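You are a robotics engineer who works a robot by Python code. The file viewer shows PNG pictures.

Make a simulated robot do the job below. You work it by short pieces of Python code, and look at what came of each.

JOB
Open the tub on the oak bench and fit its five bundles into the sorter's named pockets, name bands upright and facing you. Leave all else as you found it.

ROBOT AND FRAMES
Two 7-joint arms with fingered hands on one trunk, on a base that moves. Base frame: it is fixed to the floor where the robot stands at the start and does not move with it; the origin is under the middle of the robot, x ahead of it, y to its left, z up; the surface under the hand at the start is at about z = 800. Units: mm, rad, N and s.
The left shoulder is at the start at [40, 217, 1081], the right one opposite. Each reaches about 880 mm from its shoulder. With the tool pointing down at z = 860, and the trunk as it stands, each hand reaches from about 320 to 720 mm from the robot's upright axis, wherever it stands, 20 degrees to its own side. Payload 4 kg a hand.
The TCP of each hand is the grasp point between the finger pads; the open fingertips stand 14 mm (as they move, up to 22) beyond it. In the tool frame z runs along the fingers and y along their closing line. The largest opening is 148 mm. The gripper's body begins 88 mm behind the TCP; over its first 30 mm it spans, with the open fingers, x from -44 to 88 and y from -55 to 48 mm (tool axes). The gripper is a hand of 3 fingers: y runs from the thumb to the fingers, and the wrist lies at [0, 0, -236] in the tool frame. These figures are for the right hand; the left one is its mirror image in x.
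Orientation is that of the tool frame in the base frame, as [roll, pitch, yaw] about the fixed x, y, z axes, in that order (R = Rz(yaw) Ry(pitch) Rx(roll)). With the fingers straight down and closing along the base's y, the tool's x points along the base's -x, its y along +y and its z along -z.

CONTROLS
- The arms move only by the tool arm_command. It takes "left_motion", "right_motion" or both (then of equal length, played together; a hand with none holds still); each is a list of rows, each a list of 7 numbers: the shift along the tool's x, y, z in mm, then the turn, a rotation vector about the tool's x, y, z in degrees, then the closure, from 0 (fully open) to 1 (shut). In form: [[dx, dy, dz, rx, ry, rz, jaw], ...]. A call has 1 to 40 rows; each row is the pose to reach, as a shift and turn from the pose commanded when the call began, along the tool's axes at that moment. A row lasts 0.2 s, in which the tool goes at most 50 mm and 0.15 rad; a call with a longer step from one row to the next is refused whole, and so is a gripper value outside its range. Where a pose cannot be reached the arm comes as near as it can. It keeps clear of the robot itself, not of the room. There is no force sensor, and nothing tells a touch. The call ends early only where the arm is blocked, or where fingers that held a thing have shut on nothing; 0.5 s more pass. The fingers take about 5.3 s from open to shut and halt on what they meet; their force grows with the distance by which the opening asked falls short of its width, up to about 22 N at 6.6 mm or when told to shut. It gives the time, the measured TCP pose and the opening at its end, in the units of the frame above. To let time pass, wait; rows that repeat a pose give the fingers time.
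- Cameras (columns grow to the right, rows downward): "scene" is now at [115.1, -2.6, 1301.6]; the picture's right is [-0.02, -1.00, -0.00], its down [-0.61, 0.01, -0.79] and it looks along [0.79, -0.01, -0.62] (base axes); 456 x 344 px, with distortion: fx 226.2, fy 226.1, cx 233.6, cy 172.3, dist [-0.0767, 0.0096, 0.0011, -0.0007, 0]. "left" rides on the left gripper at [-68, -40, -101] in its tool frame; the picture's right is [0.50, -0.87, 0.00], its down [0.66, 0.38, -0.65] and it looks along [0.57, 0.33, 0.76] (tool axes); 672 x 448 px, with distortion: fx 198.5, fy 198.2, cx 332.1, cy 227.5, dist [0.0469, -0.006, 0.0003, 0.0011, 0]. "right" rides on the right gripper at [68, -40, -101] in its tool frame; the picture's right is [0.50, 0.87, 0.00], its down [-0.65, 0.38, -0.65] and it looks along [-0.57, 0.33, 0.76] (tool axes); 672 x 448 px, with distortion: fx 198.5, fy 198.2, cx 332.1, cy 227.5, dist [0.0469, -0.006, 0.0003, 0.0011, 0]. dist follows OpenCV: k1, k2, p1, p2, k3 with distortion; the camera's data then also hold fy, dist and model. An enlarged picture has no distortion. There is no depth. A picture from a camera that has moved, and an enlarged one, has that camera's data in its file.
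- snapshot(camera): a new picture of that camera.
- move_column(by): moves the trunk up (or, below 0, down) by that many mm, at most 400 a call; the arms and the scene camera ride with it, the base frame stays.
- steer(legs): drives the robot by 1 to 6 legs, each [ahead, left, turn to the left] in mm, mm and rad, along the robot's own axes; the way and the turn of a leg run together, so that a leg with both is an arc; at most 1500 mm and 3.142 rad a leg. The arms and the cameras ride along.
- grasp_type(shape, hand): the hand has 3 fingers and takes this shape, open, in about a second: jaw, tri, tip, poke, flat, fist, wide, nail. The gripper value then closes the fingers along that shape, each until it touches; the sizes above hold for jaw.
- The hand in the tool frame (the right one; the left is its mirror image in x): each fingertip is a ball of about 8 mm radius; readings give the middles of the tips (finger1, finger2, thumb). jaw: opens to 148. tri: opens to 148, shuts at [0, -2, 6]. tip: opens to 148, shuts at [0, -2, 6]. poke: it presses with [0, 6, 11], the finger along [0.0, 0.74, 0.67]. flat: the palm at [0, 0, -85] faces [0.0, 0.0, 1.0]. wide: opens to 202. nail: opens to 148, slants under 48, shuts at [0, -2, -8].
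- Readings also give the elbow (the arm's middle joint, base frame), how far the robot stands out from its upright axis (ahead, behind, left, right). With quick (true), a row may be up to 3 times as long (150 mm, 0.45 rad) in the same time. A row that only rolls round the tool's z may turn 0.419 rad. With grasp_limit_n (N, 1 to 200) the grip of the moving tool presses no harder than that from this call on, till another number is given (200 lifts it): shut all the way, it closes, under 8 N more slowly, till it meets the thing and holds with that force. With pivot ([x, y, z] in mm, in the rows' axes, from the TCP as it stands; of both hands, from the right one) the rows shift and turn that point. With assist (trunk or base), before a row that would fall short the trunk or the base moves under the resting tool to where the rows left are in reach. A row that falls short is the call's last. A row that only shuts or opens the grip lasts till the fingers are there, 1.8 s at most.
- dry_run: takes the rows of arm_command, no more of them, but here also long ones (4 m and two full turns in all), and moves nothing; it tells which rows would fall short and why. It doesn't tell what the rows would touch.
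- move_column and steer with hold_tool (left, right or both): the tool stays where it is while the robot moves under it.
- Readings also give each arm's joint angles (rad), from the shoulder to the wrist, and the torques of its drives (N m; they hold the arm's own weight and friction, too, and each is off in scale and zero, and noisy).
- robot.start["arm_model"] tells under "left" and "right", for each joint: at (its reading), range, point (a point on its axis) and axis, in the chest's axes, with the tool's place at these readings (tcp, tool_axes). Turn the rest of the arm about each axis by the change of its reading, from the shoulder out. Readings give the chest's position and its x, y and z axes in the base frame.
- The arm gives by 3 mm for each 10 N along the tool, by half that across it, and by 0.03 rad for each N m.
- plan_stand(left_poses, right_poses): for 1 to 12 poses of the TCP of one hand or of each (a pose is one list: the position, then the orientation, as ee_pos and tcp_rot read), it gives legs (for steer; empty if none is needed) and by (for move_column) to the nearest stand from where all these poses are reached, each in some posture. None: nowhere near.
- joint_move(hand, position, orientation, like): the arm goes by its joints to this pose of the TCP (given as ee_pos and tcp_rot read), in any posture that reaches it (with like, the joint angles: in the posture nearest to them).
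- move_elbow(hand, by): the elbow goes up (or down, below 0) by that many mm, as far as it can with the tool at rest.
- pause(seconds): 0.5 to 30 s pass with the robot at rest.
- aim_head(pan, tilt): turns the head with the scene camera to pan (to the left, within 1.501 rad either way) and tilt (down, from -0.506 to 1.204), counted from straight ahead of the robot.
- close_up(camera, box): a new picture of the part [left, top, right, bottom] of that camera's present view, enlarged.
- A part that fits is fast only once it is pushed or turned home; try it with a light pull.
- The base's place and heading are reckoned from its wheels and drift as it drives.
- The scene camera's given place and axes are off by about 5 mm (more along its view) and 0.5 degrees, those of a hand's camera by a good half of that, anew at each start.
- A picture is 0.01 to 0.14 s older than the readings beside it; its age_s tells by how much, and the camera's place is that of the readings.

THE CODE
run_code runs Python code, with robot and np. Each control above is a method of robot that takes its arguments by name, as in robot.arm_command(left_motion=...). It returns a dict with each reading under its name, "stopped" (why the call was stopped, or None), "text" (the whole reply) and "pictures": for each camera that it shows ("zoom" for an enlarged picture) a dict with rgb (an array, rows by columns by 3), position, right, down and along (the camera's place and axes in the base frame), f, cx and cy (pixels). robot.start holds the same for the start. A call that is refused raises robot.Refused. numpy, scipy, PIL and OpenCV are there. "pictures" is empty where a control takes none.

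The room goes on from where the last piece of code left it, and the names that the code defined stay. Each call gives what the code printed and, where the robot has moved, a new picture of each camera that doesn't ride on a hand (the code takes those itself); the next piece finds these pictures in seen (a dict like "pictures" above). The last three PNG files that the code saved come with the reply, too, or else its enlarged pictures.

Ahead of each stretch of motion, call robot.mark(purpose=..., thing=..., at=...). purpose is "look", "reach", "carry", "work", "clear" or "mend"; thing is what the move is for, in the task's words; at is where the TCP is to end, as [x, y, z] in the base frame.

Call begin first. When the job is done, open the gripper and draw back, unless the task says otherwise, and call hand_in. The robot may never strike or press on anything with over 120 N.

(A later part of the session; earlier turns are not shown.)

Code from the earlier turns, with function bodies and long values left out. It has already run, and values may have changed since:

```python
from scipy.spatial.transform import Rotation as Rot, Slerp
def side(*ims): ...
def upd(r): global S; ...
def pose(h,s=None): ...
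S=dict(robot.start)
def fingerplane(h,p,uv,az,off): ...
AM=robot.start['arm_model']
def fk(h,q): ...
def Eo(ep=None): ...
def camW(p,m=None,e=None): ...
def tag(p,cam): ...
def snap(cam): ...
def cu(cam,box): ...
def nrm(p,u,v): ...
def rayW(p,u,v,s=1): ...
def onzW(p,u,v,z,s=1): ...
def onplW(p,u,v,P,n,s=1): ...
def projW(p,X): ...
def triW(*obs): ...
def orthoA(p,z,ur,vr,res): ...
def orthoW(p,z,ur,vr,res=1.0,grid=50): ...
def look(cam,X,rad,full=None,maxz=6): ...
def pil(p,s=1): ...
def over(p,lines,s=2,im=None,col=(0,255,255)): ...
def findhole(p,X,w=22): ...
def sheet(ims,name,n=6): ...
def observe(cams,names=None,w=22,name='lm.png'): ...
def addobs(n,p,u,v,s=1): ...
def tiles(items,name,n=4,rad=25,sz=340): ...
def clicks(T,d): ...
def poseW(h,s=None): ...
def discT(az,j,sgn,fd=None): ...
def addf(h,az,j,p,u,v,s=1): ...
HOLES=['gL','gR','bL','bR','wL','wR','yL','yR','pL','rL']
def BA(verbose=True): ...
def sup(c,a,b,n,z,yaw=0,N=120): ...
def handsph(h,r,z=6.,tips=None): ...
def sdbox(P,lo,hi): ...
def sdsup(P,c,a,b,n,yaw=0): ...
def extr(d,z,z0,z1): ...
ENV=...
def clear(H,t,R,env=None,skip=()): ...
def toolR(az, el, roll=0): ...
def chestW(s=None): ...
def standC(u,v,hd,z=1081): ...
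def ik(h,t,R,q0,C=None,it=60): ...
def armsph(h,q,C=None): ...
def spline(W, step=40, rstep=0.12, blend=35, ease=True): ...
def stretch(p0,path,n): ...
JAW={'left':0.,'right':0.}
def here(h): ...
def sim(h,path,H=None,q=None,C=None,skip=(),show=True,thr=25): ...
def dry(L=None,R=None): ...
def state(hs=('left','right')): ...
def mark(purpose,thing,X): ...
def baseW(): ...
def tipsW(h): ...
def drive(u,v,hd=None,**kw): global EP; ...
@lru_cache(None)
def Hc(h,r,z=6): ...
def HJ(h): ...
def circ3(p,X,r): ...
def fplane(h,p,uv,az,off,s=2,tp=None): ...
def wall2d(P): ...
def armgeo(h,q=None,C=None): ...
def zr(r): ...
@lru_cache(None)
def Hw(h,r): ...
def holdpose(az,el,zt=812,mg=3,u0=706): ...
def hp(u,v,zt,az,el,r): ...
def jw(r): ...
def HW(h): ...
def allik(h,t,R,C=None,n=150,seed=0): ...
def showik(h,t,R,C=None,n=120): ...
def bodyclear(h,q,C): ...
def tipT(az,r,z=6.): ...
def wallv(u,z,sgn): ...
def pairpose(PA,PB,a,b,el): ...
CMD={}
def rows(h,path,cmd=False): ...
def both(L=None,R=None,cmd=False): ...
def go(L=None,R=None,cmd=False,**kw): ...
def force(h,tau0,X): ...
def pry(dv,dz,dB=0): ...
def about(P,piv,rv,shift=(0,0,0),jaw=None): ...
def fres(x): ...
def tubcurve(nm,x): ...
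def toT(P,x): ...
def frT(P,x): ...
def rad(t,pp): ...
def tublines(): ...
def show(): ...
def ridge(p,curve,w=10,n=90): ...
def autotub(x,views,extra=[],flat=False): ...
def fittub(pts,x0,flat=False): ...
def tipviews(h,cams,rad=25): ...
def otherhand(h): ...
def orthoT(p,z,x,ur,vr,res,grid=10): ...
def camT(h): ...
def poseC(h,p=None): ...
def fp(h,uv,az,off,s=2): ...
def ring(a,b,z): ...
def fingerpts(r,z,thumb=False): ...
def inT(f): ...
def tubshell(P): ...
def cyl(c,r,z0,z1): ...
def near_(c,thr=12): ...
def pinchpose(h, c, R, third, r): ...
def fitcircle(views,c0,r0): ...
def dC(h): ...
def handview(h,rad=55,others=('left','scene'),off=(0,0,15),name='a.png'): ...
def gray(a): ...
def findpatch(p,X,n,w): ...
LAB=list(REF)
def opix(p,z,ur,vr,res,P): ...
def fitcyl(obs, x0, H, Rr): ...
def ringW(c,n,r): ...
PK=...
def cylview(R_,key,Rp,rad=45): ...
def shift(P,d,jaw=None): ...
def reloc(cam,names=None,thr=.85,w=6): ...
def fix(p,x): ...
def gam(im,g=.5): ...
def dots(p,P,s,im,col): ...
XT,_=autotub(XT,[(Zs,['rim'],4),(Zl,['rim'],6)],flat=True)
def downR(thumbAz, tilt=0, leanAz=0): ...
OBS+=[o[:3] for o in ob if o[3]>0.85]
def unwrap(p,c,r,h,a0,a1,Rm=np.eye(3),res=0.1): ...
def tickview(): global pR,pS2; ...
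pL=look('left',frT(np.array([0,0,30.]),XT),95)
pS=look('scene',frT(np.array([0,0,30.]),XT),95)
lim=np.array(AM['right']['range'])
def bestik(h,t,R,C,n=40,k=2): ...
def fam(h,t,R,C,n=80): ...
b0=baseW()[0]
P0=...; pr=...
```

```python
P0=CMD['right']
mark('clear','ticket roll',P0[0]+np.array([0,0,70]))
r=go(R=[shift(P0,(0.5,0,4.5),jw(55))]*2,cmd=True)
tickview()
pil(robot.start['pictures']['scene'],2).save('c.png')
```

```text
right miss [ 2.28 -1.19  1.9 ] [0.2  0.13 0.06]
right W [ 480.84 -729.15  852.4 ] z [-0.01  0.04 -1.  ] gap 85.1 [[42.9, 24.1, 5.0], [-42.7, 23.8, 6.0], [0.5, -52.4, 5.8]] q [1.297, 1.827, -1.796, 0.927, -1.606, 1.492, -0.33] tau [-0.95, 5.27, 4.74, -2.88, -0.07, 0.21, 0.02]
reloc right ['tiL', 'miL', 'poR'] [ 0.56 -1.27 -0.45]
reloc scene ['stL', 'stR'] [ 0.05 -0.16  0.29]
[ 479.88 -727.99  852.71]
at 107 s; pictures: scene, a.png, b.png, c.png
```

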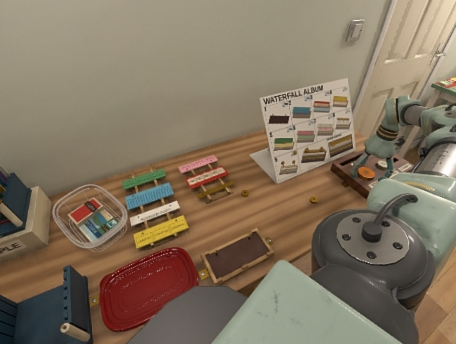

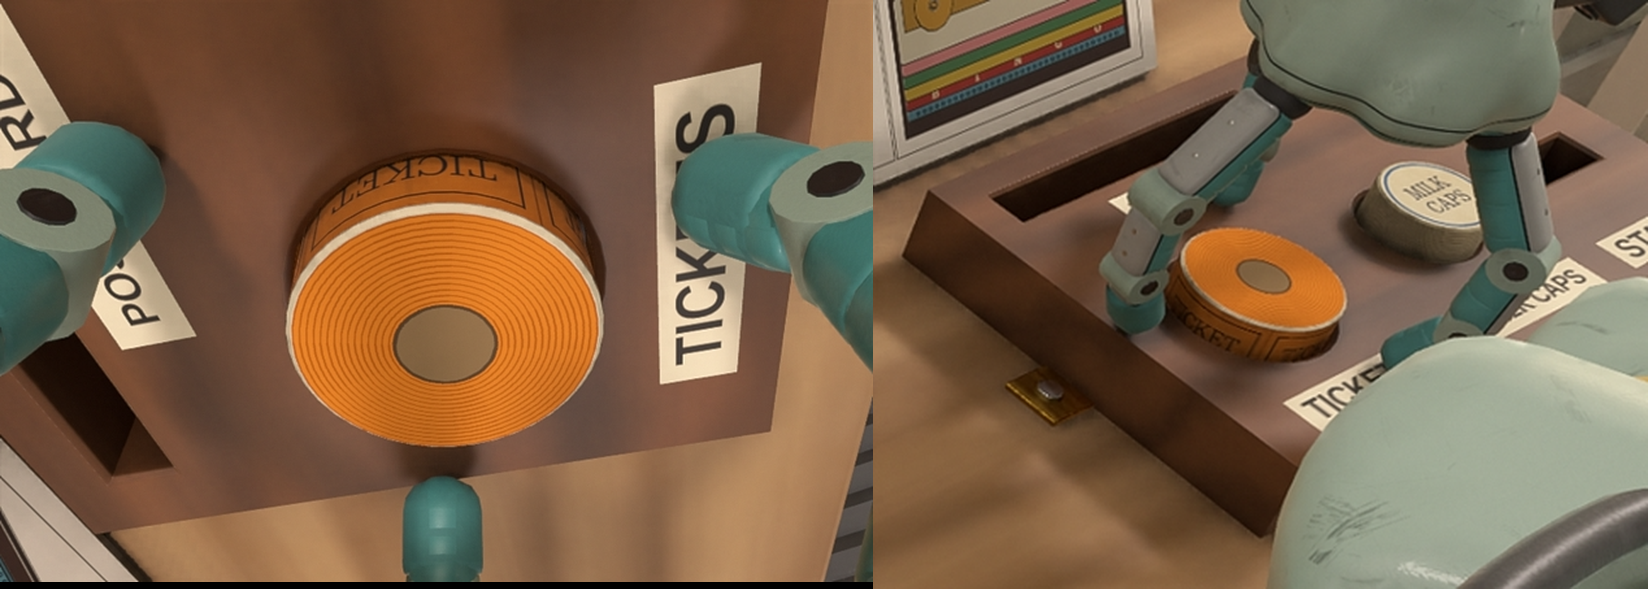

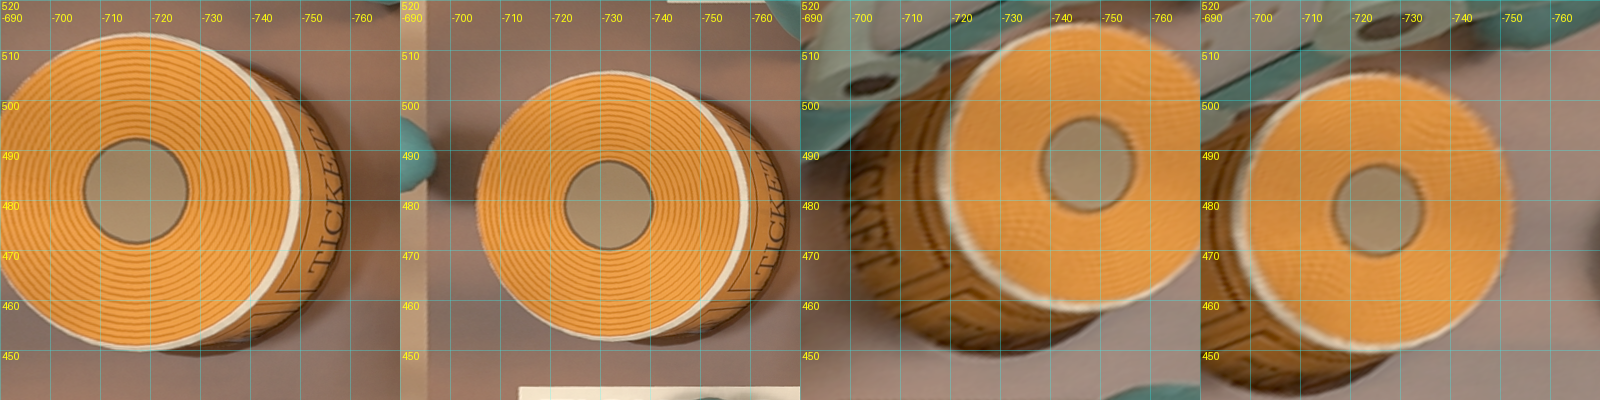

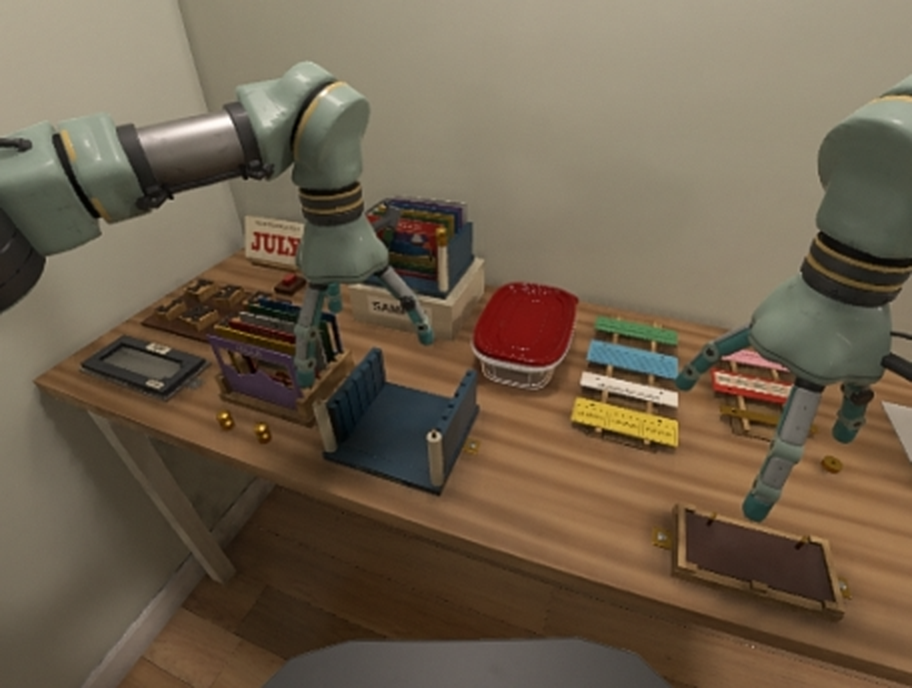

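```python
ENV['tick']=cyl(PK['tick'][:2],28,800,850)
def RT(): return Rot.from_euler('z',XT[5]).as_matrix()
def tubR(thumbAz,tu=0,tv=0):
    # tu,tv: lean of the WRIST toward +u', +v' (deg)
    return RT()@Rot.from_rotvec(np.radians([-tv,tu,0])).as_matrix()@downR(thumbAz)
def bytip(P,az,r,R): return frT(np.array(P,float),XT)-R@tipT(az,r,zr(r) if r>82 else 6)
def boxT(c,hs,yaw,z0,z1):
    def f(P):
        Q=toT(P,XT)-np.array([c[0],c[1],0]);Q=Q@Rot.from_euler('z',yaw,degrees=True).as_matrix()
        return sdbox(Q,np.array([-hs[0],-hs[1],z0]),np.array([hs[0],hs[1],z1]))
    return f
ENV['cards']=boxT((50.5,-1.4),(29.1,44.4),1,16,32.3)
r=54
for P,tu,tv in (((87,-14,110),-5,6),((87,-14,75),-5,6),((87,-13,50),-5,6),((87.5,-12,36.5),-5,6),((72,-12,34),-4,6),((80.5,-26,25.3),0,6)):
    R=tubR(-90,tu,tv);t=bytip(P,150,r,R)
    print(P,toT(np.array([t+R@tipT(a,r) for a in (30,-90)]),XT).round(1).tolist(),near_(clear(Hc('right',r),t,R),10))
    for v0,hd in ((55,20.3),):
        C=standC(102,v0,hd,1158);print('   d',np.linalg.norm(t-236*R[:,2]-C[0]-C[1]@np.array([40,-217,0])))
print(near_(clear(Hc('right',40),t,R),12),toT(np.array([t+R@tipT(a,40.5) for a in (30,150,-90)]),XT))
```

```text
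(87, -14, 110) [[-6.2, -14.4, 101.9], [40.0, -94.8, 114.4]] {}
   d 604.2798856409125
(87, -14, 75) [[-6.2, -14.4, 66.9], [40.0, -94.8, 79.4]] {}
   d 605.8415271636087
(87, -13, 50) [[-6.2, -13.4, 41.9], [40.0, -93.8, 54.4]] {'flange': (5.7, 'f22'), 'tub': (4.3, 'f12')}
   d 608.2241874468504
(87.5, -12, 36.5) [[-5.7, -12.4, 28.4], [40.5, -92.8, 40.9]] {'flange': (7.6, 'f22'), 'tub': (0.4, 'f12'), 'post': (5.4, 'f02'), 'cards': (0.8, 'f12')}
   d 610.4459718356928
(72, -12, 34) [[-21.3, -12.3, 27.5], [25.1, -92.7, 39.2]] {'flange': (7.3, 'f22'), 'post': (4.5, 'f02'), 'cards': (-6.3, 'f12'), 'stamps': (9.7, 'f02')}
   d 599.4163732557959
(80.5, -26, 25.3) [[-13.0, -26.0, 25.3], [33.7, -106.6, 33.8]] {'tub': (3.9, 'f11'), 'post': (2.3, 'f02'), 'cards': (-7.5, 'f12')}
   d 624.8100367394146
{'tub': (11.0, 'f11'), 'post': (3.0, 'f12'), 'cards': (-14.3, 'f12')} [[ -1.34 -32.71  26.01]
 [ 68.81 -32.71  26.01]
 [ 33.73 -93.13  32.36]]
at 107 s; pictures: none, as the robot has not moved
```

```python
for P,tu,tv in (((85,-14,110),-6.5,-5),((85,-14,75),-6.5,-5),((86,-13,50),-6.5,-5),((87,-12,37),-6.5,-5),((71,-12,34),-4,-5),((79,-26,25.3),0,-5)):
    R=tubR(-90,tu,tv);t=bytip(P,150,r,R)
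    print(P,toT(np.array([t+R@tipT(a,r) for a in (30,-90)]),XT).round(1).tolist(),near_(clear(Hc('right',r),t,R),14))
    print('   d',[np.linalg.norm(t-236*R[:,2]-C[0]-C[1]@np.array([40,-217,0])).round() for C in [standC(102,v0,20.3,1158) for v0 in (-8,20,40)]])
dv=42
Rc_=tubR(-90,-6.5,-5);tc_=bytip((85,-14,105),150,r,Rc_)
P0=here('right');j=P0[2]
Wr=[P0,shift(P0,(0,5,65)),(np.array([515,-560,960.]),downR(-48,4,70),j),(np.array([650,-200,965.]),downR(-60,7,60),j),(tc_-np.array([0,dv,0]),Rc_,j)]
pr=spline(Wr,step=48,rstep=0.12,blend=55)
sim('right',pr,Hc('right',54),thr=30);dry(R=pr)
```

```text
(85, -14, 110) [[-7.9, -13.5, 99.4], [38.9, -94.5, 97.7]] {}
   d [np.float64(624.0), np.float64(611.0), np.float64(603.0)]
(85, -14, 75) [[-7.9, -13.5, 64.4], [38.9, -94.5, 62.7]] {'flange': (6.1, 'f22'), 'tub': (9.3, 'f22')}
   d [np.float64(626.0), np.float64(613.0), np.float64(605.0)]
(86, -13, 50) [[-6.9, -12.5, 39.4], [39.9, -93.5, 37.7]] {'flange': (11.7, 'f22'), 'tub': (5.9, 'f12'), 'cards': (10.8, 'f12')}
   d [np.float64(629.0), np.float64(616.0), np.float64(608.0)]
(87, -12, 37) [[-5.9, -11.5, 26.4], [40.9, -92.5, 24.7]] {'flange': (9.1, 'f11'), 'tub': (1.7, 'f12'), 'post': (3.4, 'f02'), 'cards': (0.6, 'f12')}
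   d [np.float64(632.0), np.float64(619.0), np.float64(611.0)]
(71, -12, 34) [[-22.3, -11.7, 27.5], [24.6, -92.5, 23.7]] {'post': (4.5, 'f02'), 'cards': (-6.3, 'f12'), 'stamps': (9.1, 'f02')}
   d [np.float64(626.0), np.float64(614.0), np.float64(605.0)]
(79, -26, 25.3) [[-14.5, -26.0, 25.3], [32.2, -106.7, 18.2]] {'table': (10.2, 'f22'), 'strips': (5.9, 'f22'), 'flange': (13.3, 'f11'), 'tub': (5.3, 'f11'), 'post': (2.3, 'f02'), 'cards': (-9.0, 'f12')}
   d [np.float64(651.0), np.float64(639.0), np.float64(631.0)]
right 21 rows; err 0.1 q [ 1.41  0.25 -1.2   0.79 -2.49  1.89  1.38] margin [1.56 0.58 0.77 0.54 0.37 0.76 1.51] maxdq 0.25 {'sorter': (28.7, 'f22', 0), 'tick': (25.9, 'f22', 0), 'flange': (28.6, 'f02', 19), 'tub': (21.3, 'f02', 19)}
dry: every row is in reach
right fingertips at the last pose, as now bent (base frame): [[719.0, -174.0, 891.0], [810.0, -167.0, 902.0], [771.0, -256.0, 890.0]]
at 107 s; pictures: scene
```

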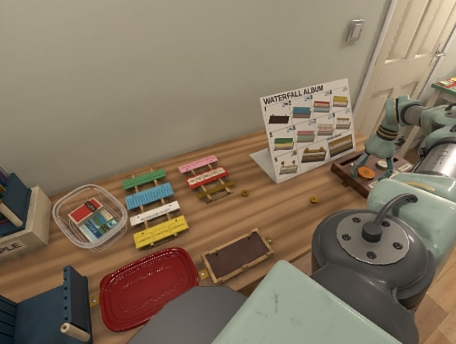

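```python
dv=68;rr=54
Wr=[P0,shift(P0,(0,5,65)),(np.array([515,-560,960.]),downR(-48,4,70),j),(np.array([650,-220,965.]),downR(-60,7,60),j),(tc_-np.array([0,dv,0]),Rc_,j)]
pr=spline(Wr,step=48,rstep=0.12,blend=55)
mark('reach','cards bundle',bytip((79,-26,25.3),150,rr,tubR(-90,-1,-5)))
r=go(R=pr)
if not r['stopped']:
    p,a=baseW();drive(101.5,p[1]+dv)
def recal(lab=True):
    global OBS
    ob=observe(['scene'],names=HOLES,w=12);g=[o for o in ob if o[3]>10.3]
    if lab:
        ob=observe(['scene'],names=LAB,w=10,name='lm2.png');g+=[o for o in ob if o[3]>0.9]
    print([o[0] for o in g]);OBS+=[o[:3] for o in g];BA(1);print(baseW())
recal();state()
pR=look('right',frT(np.array([40,0,35.]),XT),95);pil(pR,1.5).save('a.png')
```

```text
right miss [-0.2   2.61 -3.3 ] [-0.11  0.22 -0.01]
right W [787.74  59.34 900.  ] z [ 0.06  0.12 -0.99] gap 93.5 [[47.6, 27.1, 5.9], [-47.6, 26.8, 5.9], [0.7, -54.8, 6.2]] q [1.405, 0.36, -1.251, 0.956, -2.424, 1.878, 1.447] tau [22.86, 0.8, 5.47, 1.1, -0.03, 0.05, 0.06]
stopped None base [99.82 58.02] 20.542384863703123 t 113.6
['gL', 'bL', 'bR', 'wL', 'wR', 'yL', 'yR', 'rL', 'tiL', 'tiR', 'miL', 'miR', 'stL', 'poL', 'poR']
rms 0.44 worst [(72, 'tabroot', 'right', 1.1), (43, 'gL', 'right', 1.1), (56, 'sT', 'right', 1.1), (28, 'sT', 'right', 1.0)] epoch 4 [0.09 0.1  0.24]
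scene [-0.05 -1.25 -5.8   0.51 -0.28 -0.09] sd [0.64 0.91 0.49 0.07 0.06 0.03]
left [-2.15  3.4   6.81  0.18  0.09  0.28] sd [0.59 0.53 0.55 0.13 0.15 0.11]
right [-0.1  -3.53 -0.63  0.07  0.12  0.32] sd [0.51 0.52 0.53 0.09 0.11 0.11]
FD [ 66.99 -48.77   8.47  78.56 -17.06   8.07] [0.22 0.31 0.09 0.47 0.35 0.81 0.18 0.53 0.55 0.12 0.1  0.21 0.38 0.12]
(array([99.72, 58.99]), np.float64(0.3591676710088775))
left W [ 501.66  355.36 1028.5 ] z [ 0.67 -0.56 -0.5 ] gap 106.3 [[-52.5, 30.6, 6.8], [54.1, 30.7, 4.9], [-0.3, -62.1, 5.6]] q [1.328, 1.166, -1.312, 2.22, -1.789, 0.7, -1.426] tau [11.13, 2.64, 7.98, 0.43, 0.01, -0.61, 0.09]
right W [785.56 126.43 899.3 ] z [ 0.06  0.13 -0.99] gap 93.5 [[47.6, 27.1, 5.9], [-47.6, 26.8, 5.9], [0.7, -54.8, 6.2]] q [1.403, 0.363, -1.251, 0.963, -2.424, 1.878, 1.45] tau [23.31, -0.55, 5.24, 0.95, -0.01, 0.1, -0.04]
at 114 s; pictures: scene, lm.png, lm2.png, a.png
```

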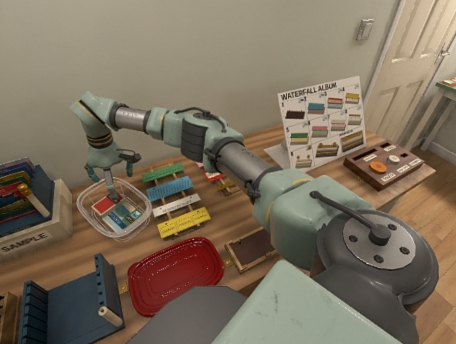

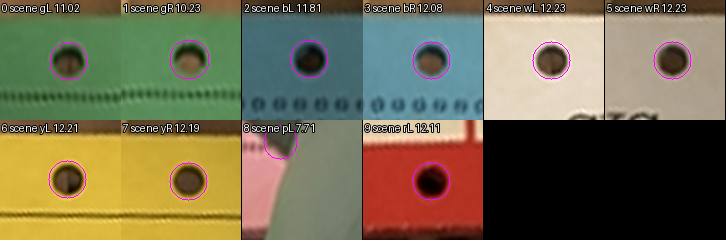

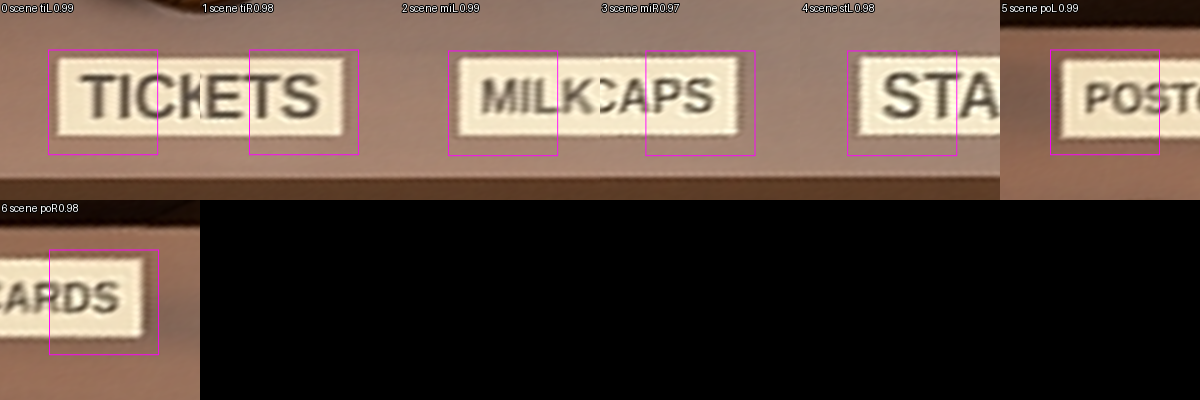

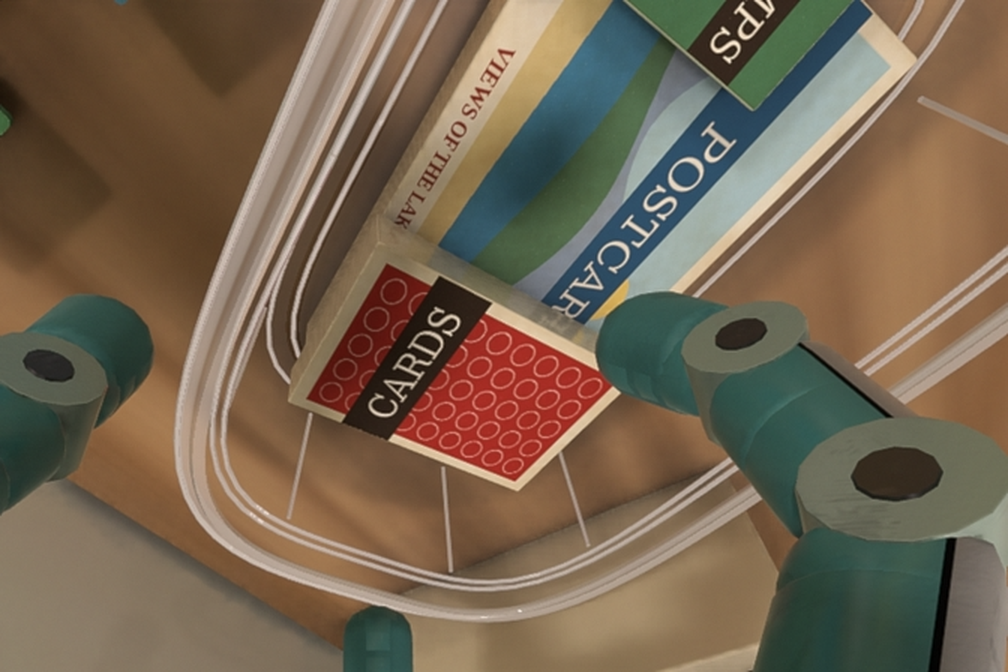

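```python
pL=look('left',frT(np.array([40,0,35.]),XT),85);pS=look('scene',frT(np.array([40,0,35.]),XT),85)
side(*[orthoT(p,32.3,XT,(0,120),(-60,60),0.2,10) for p in (pR,pL,pS)]).save('a.png')
side(*[orthoT(p,57,XT,(0,125),(-85,85),0.28,10) for p in (pR,pL,pS)]).save('b.png')
side(*[orthoT(p,15.5,XT,(-90,30),(-60,60),0.2,10) for p in (pR,pL,pS)]).save('c.png')
print(dC('right'))
```

```text
[-0.8  -0.86 -1.24]
at 114 s; pictures: a.png, b.png, c.png
```

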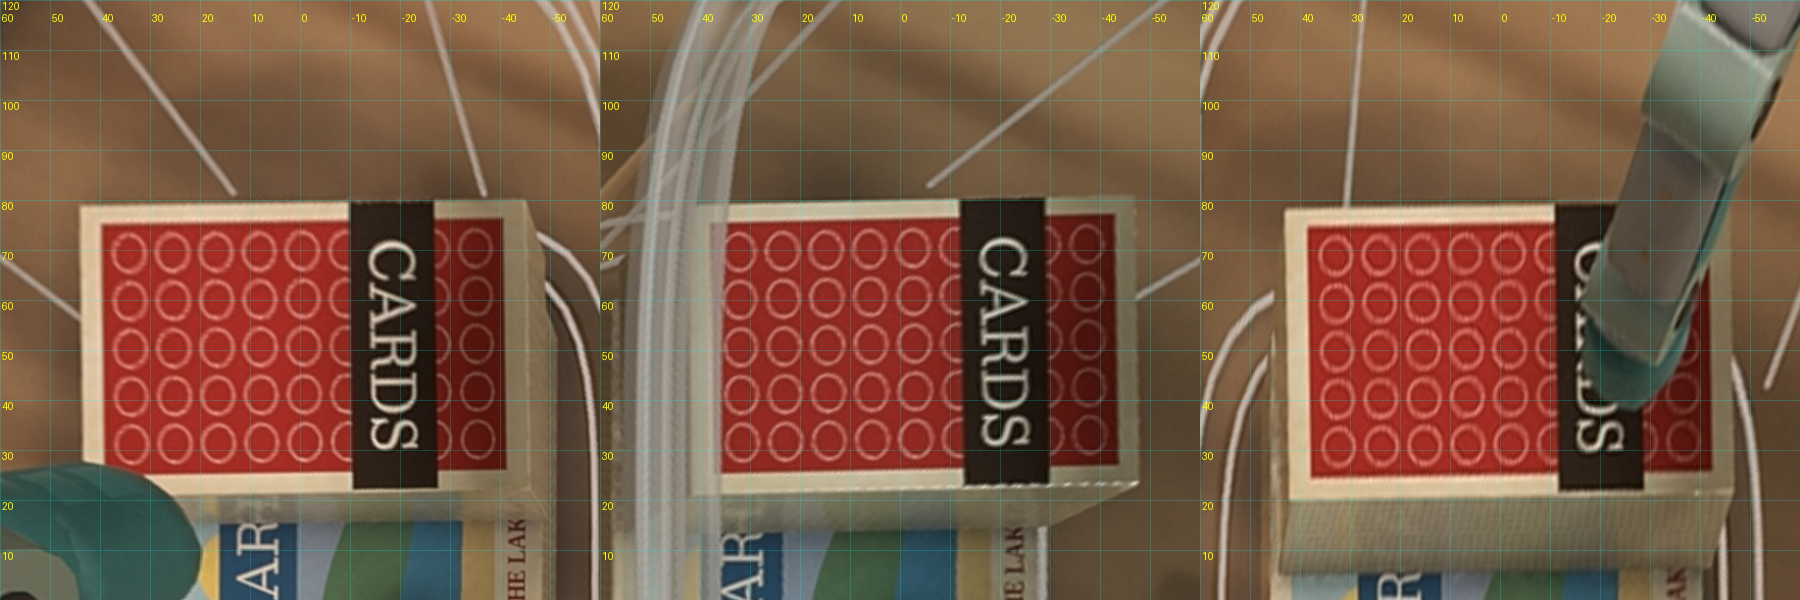

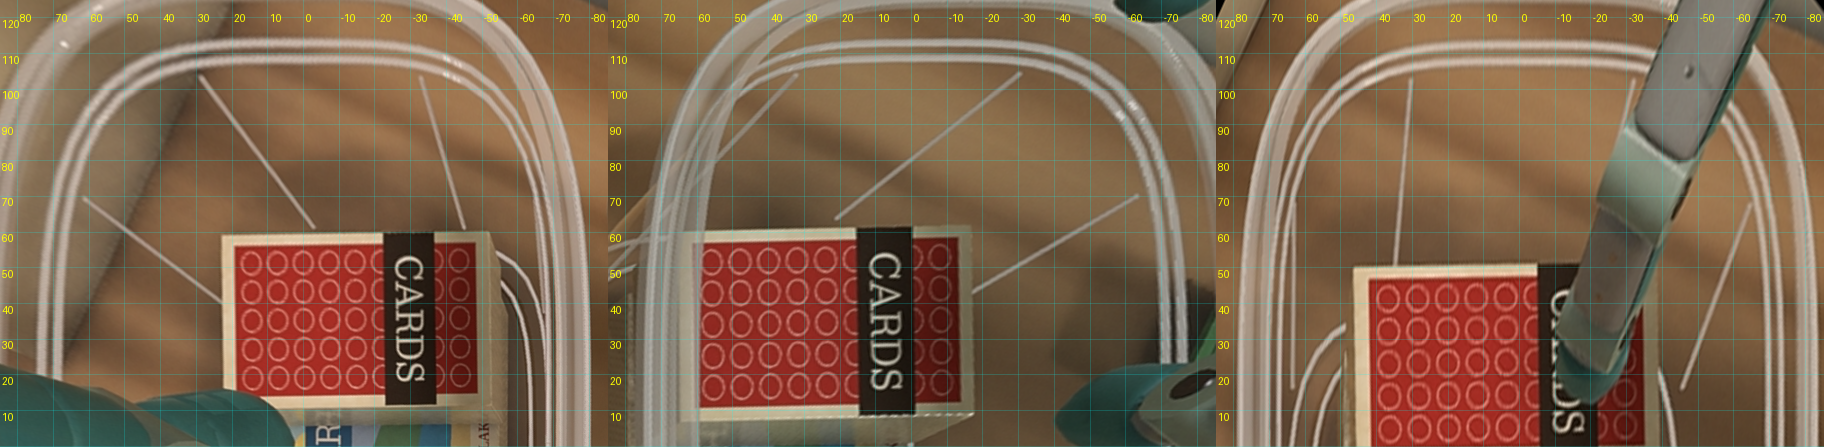

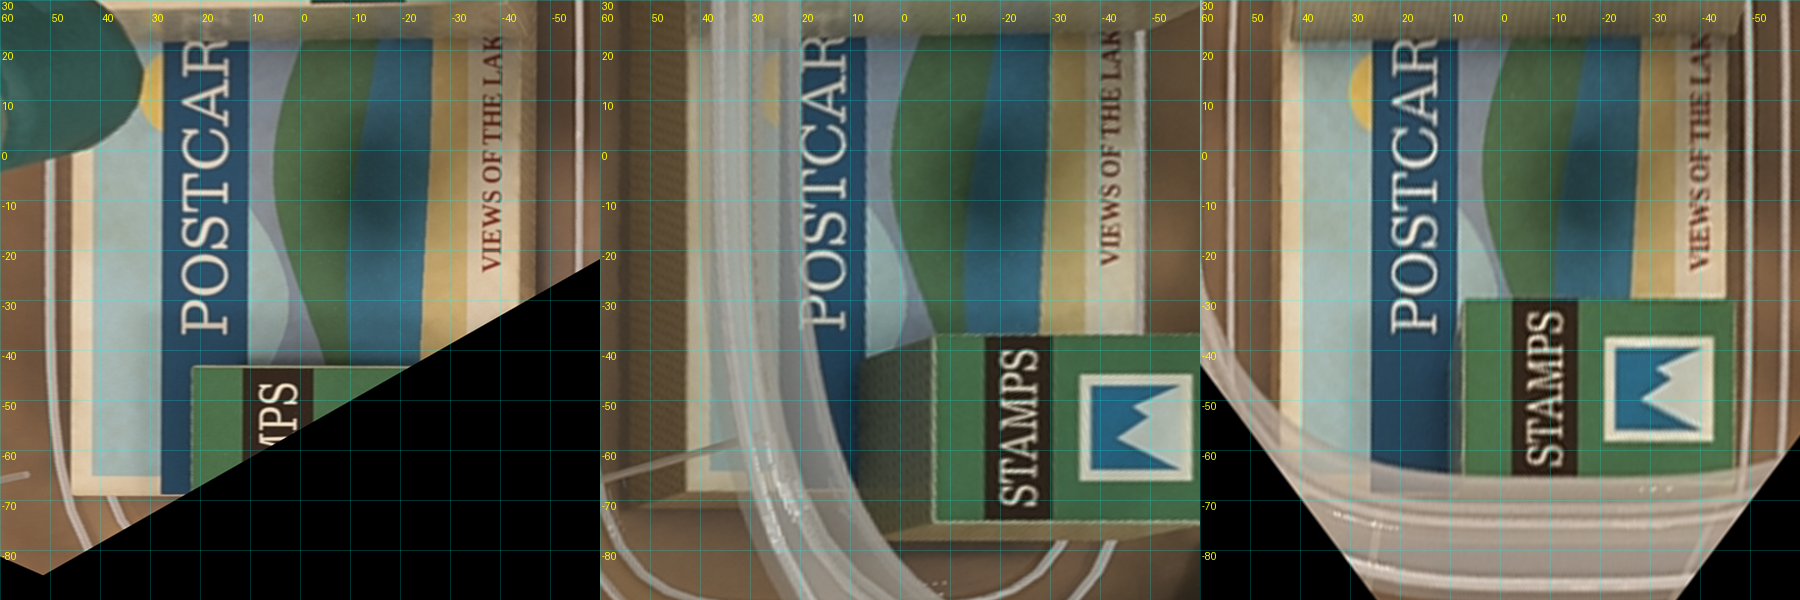

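```python
rr=54.7;j=JAW['right']
def WP(P,tu,tv,th=-90,az=150,jj=None):
    R=tubR(th,tu,tv);return (bytip(P,az,rr,R),R,j if jj is None else jj)
pr=spline([here('right'),WP((85.5,-14,72),-6.5,-5),WP((86.5,-13,46),-6.5,-5)+(0.6,)],step=28,blend=15)
sim('right',pr,Hc('right',55),thr=12)
r=go(R=pr)
def tubview(c,rad=70,cams=('right','left','scene')):
    global pR,pL,pS
    print('tips T',toT(tipsW('right'),XT).round(1).tolist(),'dC',RT().T@dC('right'))
    X=frT(np.array(c,float),XT);pR,pL,pS=[look(k,X,rad) for k in cams]
    tp=tipsW('right')
    over(pR,[circ3(pR,t,8) for t in tp+dC('right')],1.5).save('a.png')
    side(over(pL,[circ3(pL,t,8) for t in tp],1.3),over(pS,[circ3(pS,t,8) for t in tp],1.7)).save('b.png')
tubview((55,-15,35))
```

```text
right 4 rows; err 0.2 q [ 1.31  0.32 -1.23  0.87 -2.43  1.76  1.44] margin [1.56 0.73 1.31 0.83 0.43 0.98 1.55] maxdq 0.04 {'flange': (7.3, 'f22', 1), 'tub': (4.1, 'f12', 3), 'cards': (7.4, 'f12', 3)}
right miss [ 2.07 -1.46 -1.2 ] [-0.18  0.25  0.02]
right W [790.55 124.25 843.  ] z [ 0.06  0.12 -0.99] gap 93.5 [[47.6, 27.1, 5.9], [-47.6, 26.8, 5.9], [0.7, -54.8, 6.2]] q [1.316, 0.342, -1.237, 0.899, -2.428, 1.766, 1.452] tau [23.2, 1.28, 5.15, 1.59, 0.13, 0.12, 0.01]
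tips T [[-6.7, -15.0, 34.4], [88.0, -15.7, 44.6], [40.4, -96.8, 32.1]] dC [ 1.5  -0.75 -1.44]
at 116 s; pictures: scene, a.png, b.png
```

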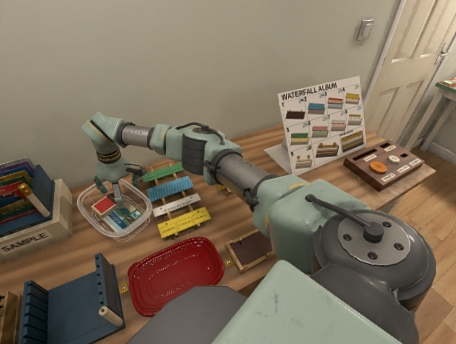

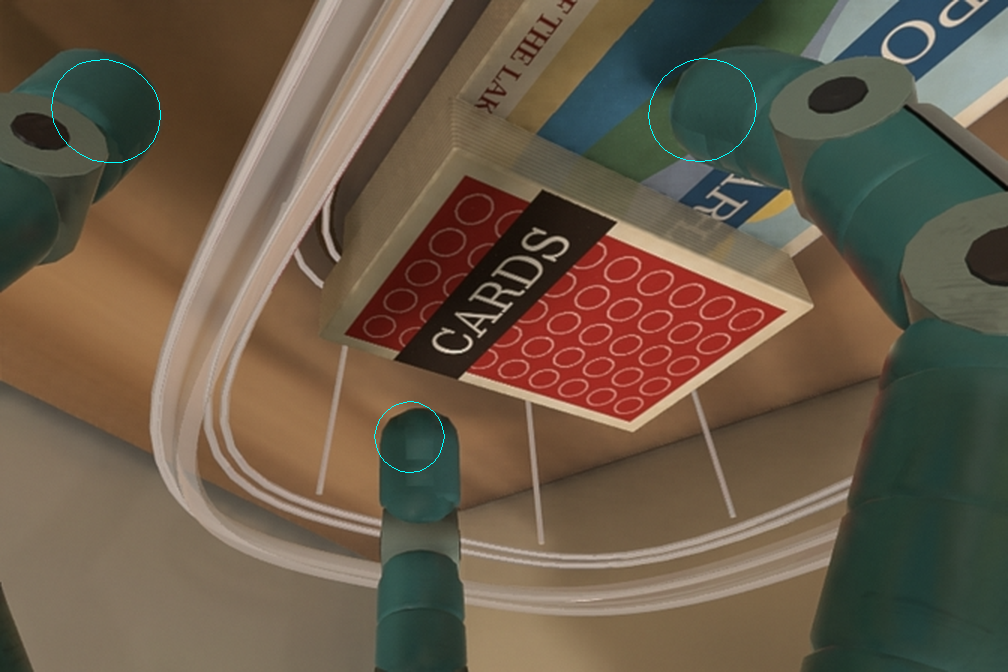

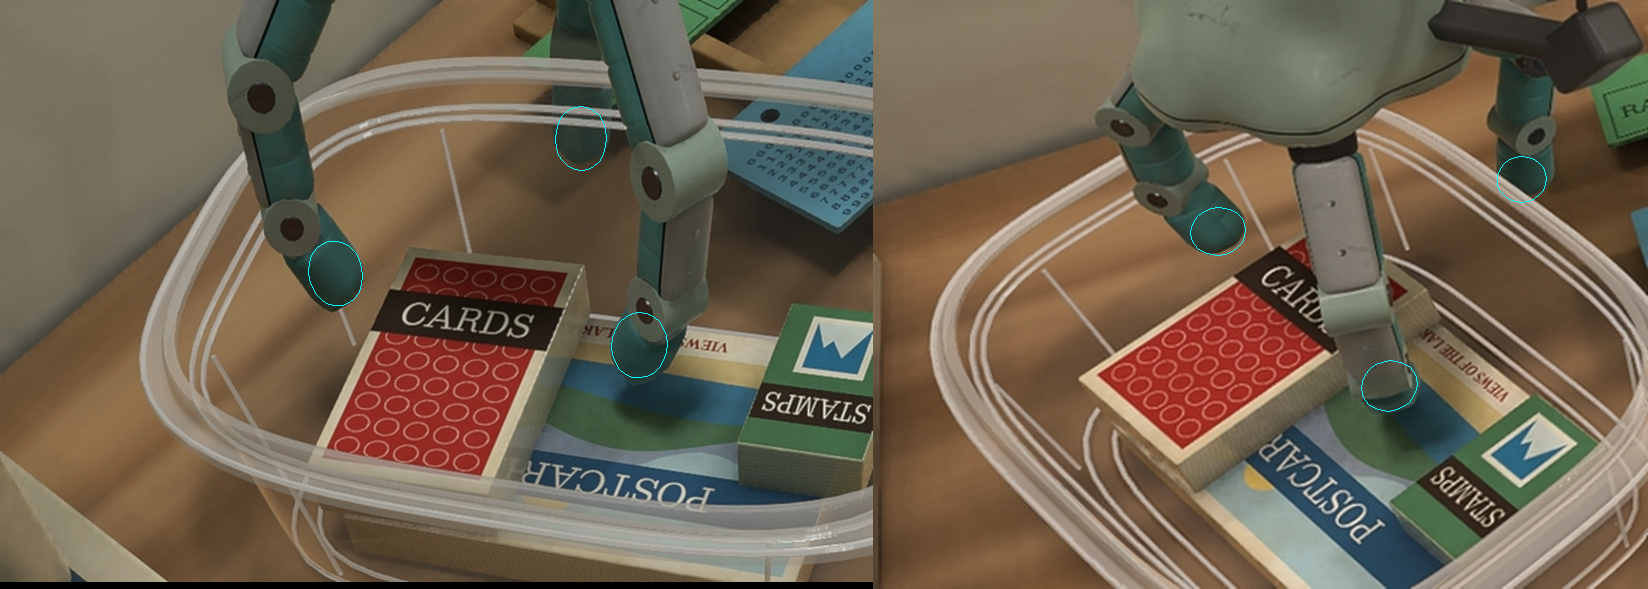

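```python
m=np.array([1.3,-2.3,-1.2])
Wk=[CMD['right'],WP(np.array([87.6,-13.5,37])-m,-6.3,-5),WP(np.array([71.5,-12.5,34.3])-m,-4,-5)]
pr=[WP(np.array([87.8,-14.3,39.5])-m,-6.4,-5),WP(np.array([87,-13.5,36.5])-m,-6,-5),WP(np.array([82,-13,35.5])-m,-5.3,-5),WP(np.array([76,-12.7,34.7])-m,-4.5,-5),Wk[2]]
sim('right',pr,Hc('right',55),thr=12)
mark('work','cards bundle',pr[-1][0])
r=go(R=pr,cmd=True)
tubview((40,-15,33))
side(*[orthoT(p,32.8,XT,(-10,90),(-60,60),0.22,10) for p in (pR,pL,pS)]).save('c.png')
```

```text
right 5 rows; err 0.1 q [ 1.3   0.34 -1.25  0.91 -2.42  1.79  1.45] margin [1.65 0.71 1.32 0.8  0.43 1.07 1.55] maxdq 0.05 {'flange': (9.9, 'f11', 0), 'tub': (2.5, 'f12', 0), 'post': (4.8, 'f02', 1), 'cards': (-4.8, 'f12', 4), 'stamps': (7.9, 'f02', 4)}
right miss [ 0.29 -1.44 -0.18] [-0.07 -0.24 -0.21]
right W [772.87 119.83 835.6 ] z [ 0.03  0.11 -0.99] gap 94.8 [[47.6, 27.1, 5.9], [-49.1, 27.6, 6.1], [0.7, -54.8, 6.2]] q [1.3, 0.367, -1.255, 0.963, -2.424, 1.803, 1.48] tau [21.78, 1.01, 4.83, 1.05, 0.14, 0.45, 0.02]
tips T [[-24.8, -11.4, 28.5], [71.7, -11.5, 35.4], [22.0, -93.3, 24.8]] dC [-0.46  0.56 -0.92]
at 117 s; pictures: scene, a.png, b.png, c.png
```

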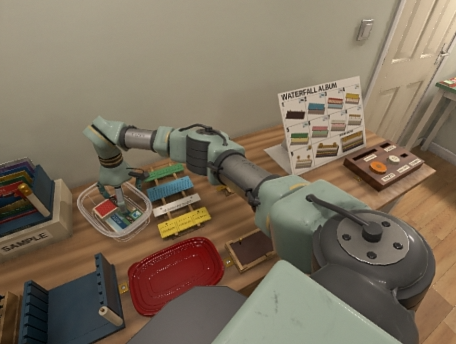

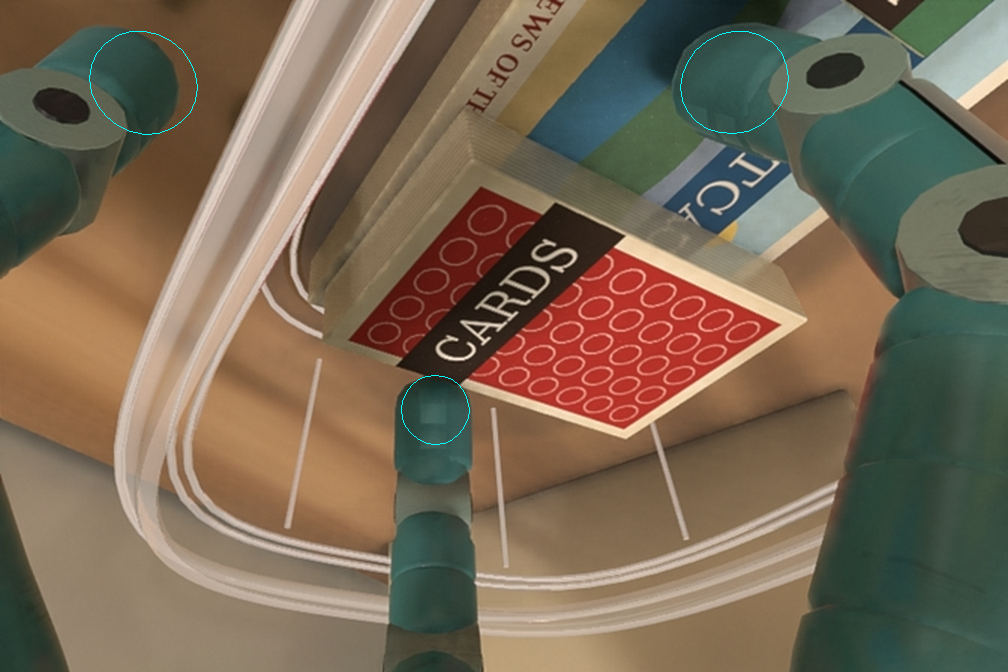

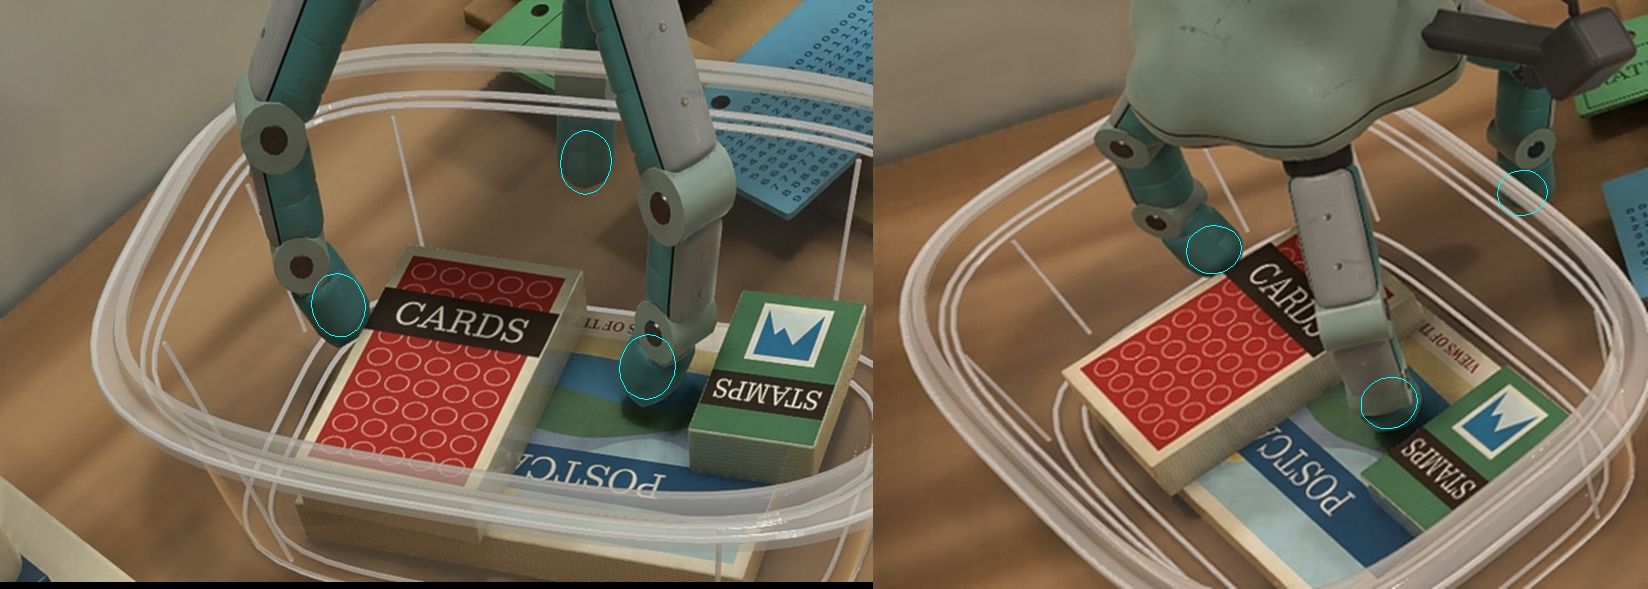

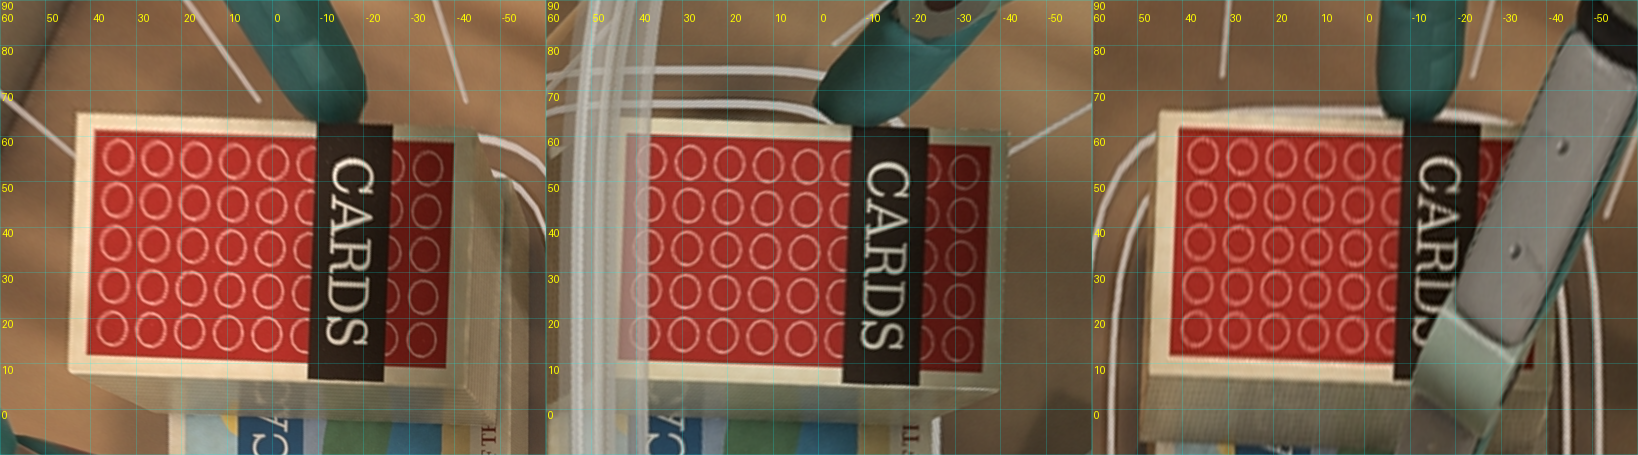

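```python
ENV['cards']=boxT((35.3,2.5),(29.1,44.4),-2.2,17,33)
m=np.array([0.8,-1.8,-0.5])
Rg=tubR(-92.2,-0.7,-5);cg=np.array([35.3-32.5*np.sin(np.radians(2.2)),-30,26.3])
tg=pinchpose('right',frT(cg-m,XT),Rg,-90,40.5)
P0=CMD['right'];Pg=(tg,Rg,j)
from scipy.spatial.transform import Slerp
def lerp(A,B,s,sz=None):
    t=A[0]+(B[0]-A[0])*np.array([s,s,s if sz is None else sz]);return (t,Slerp([0,1],Rot.from_matrix([A[1],B[1]]))(s).as_matrix(),A[2])
pr=[lerp(P0,Pg,0.3,0.1),lerp(P0,Pg,0.7,0.5),Pg]
for p in pr: print(toT(np.array([p[0]+p[1]@tipT(a,rr) for a in (30,150,-90)]),XT).round(1)+m)
sim('right',pr,Hc('right',55),thr=12)
mark('reach','cards bundle',tg)
r=go(R=pr,cmd=True)
tubview((35,-25,30))
```

```text
[[-20.4 -14.5  28.8]
 [ 74.2 -15.8  33.7]
 [ 26.2 -96.9  24. ]]
[[ -16.2  -18.3   28. ]
 [  78.5  -20.9   30.6]
 [  29.  -101.3   22.1]]
[[ -13.   -21.1   26.5]
 [  81.7  -24.8   27.3]
 [  31.2 -104.6   19.7]]
right 3 rows; err 0.0 q [ 1.34  0.25 -1.27  0.64 -2.38  1.8   1.32] margin [1.63 0.65 1.3  0.6  0.44 1.06 1.52] maxdq 0.13 {'post': (4.0, 'f02', 2), 'cards': (2.0, 'f12', 0), 'stamps': (11.1, 'f02', 0), 'strips': (8.9, 'f22', 2), 'tub': (4.1, 'f11', 2)}
right miss [ 0.91 -1.45  0.1 ] [-0.1   0.07  0.19]
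right W [787.05 113.95 831.1 ] z [-0.03  0.08 -1.  ] gap 94.0 [[47.6, 27.1, 5.9], [-47.1, 26.6, 5.5], [0.7, -54.8, 6.2]] q [1.337, 0.278, -1.274, 0.705, -2.386, 1.82, 1.347] tau [24.07, 0.37, 4.06, 0.76, 0.04, 0.28, 0.0]
tips T [[-13.9, -21.4, 27.2], [80.7, -25.3, 28.3], [30.1, -104.6, 20.2]] dC [-0.39 -1.17 -0.03]
at 119 s; pictures: scene, a.png, b.png
```

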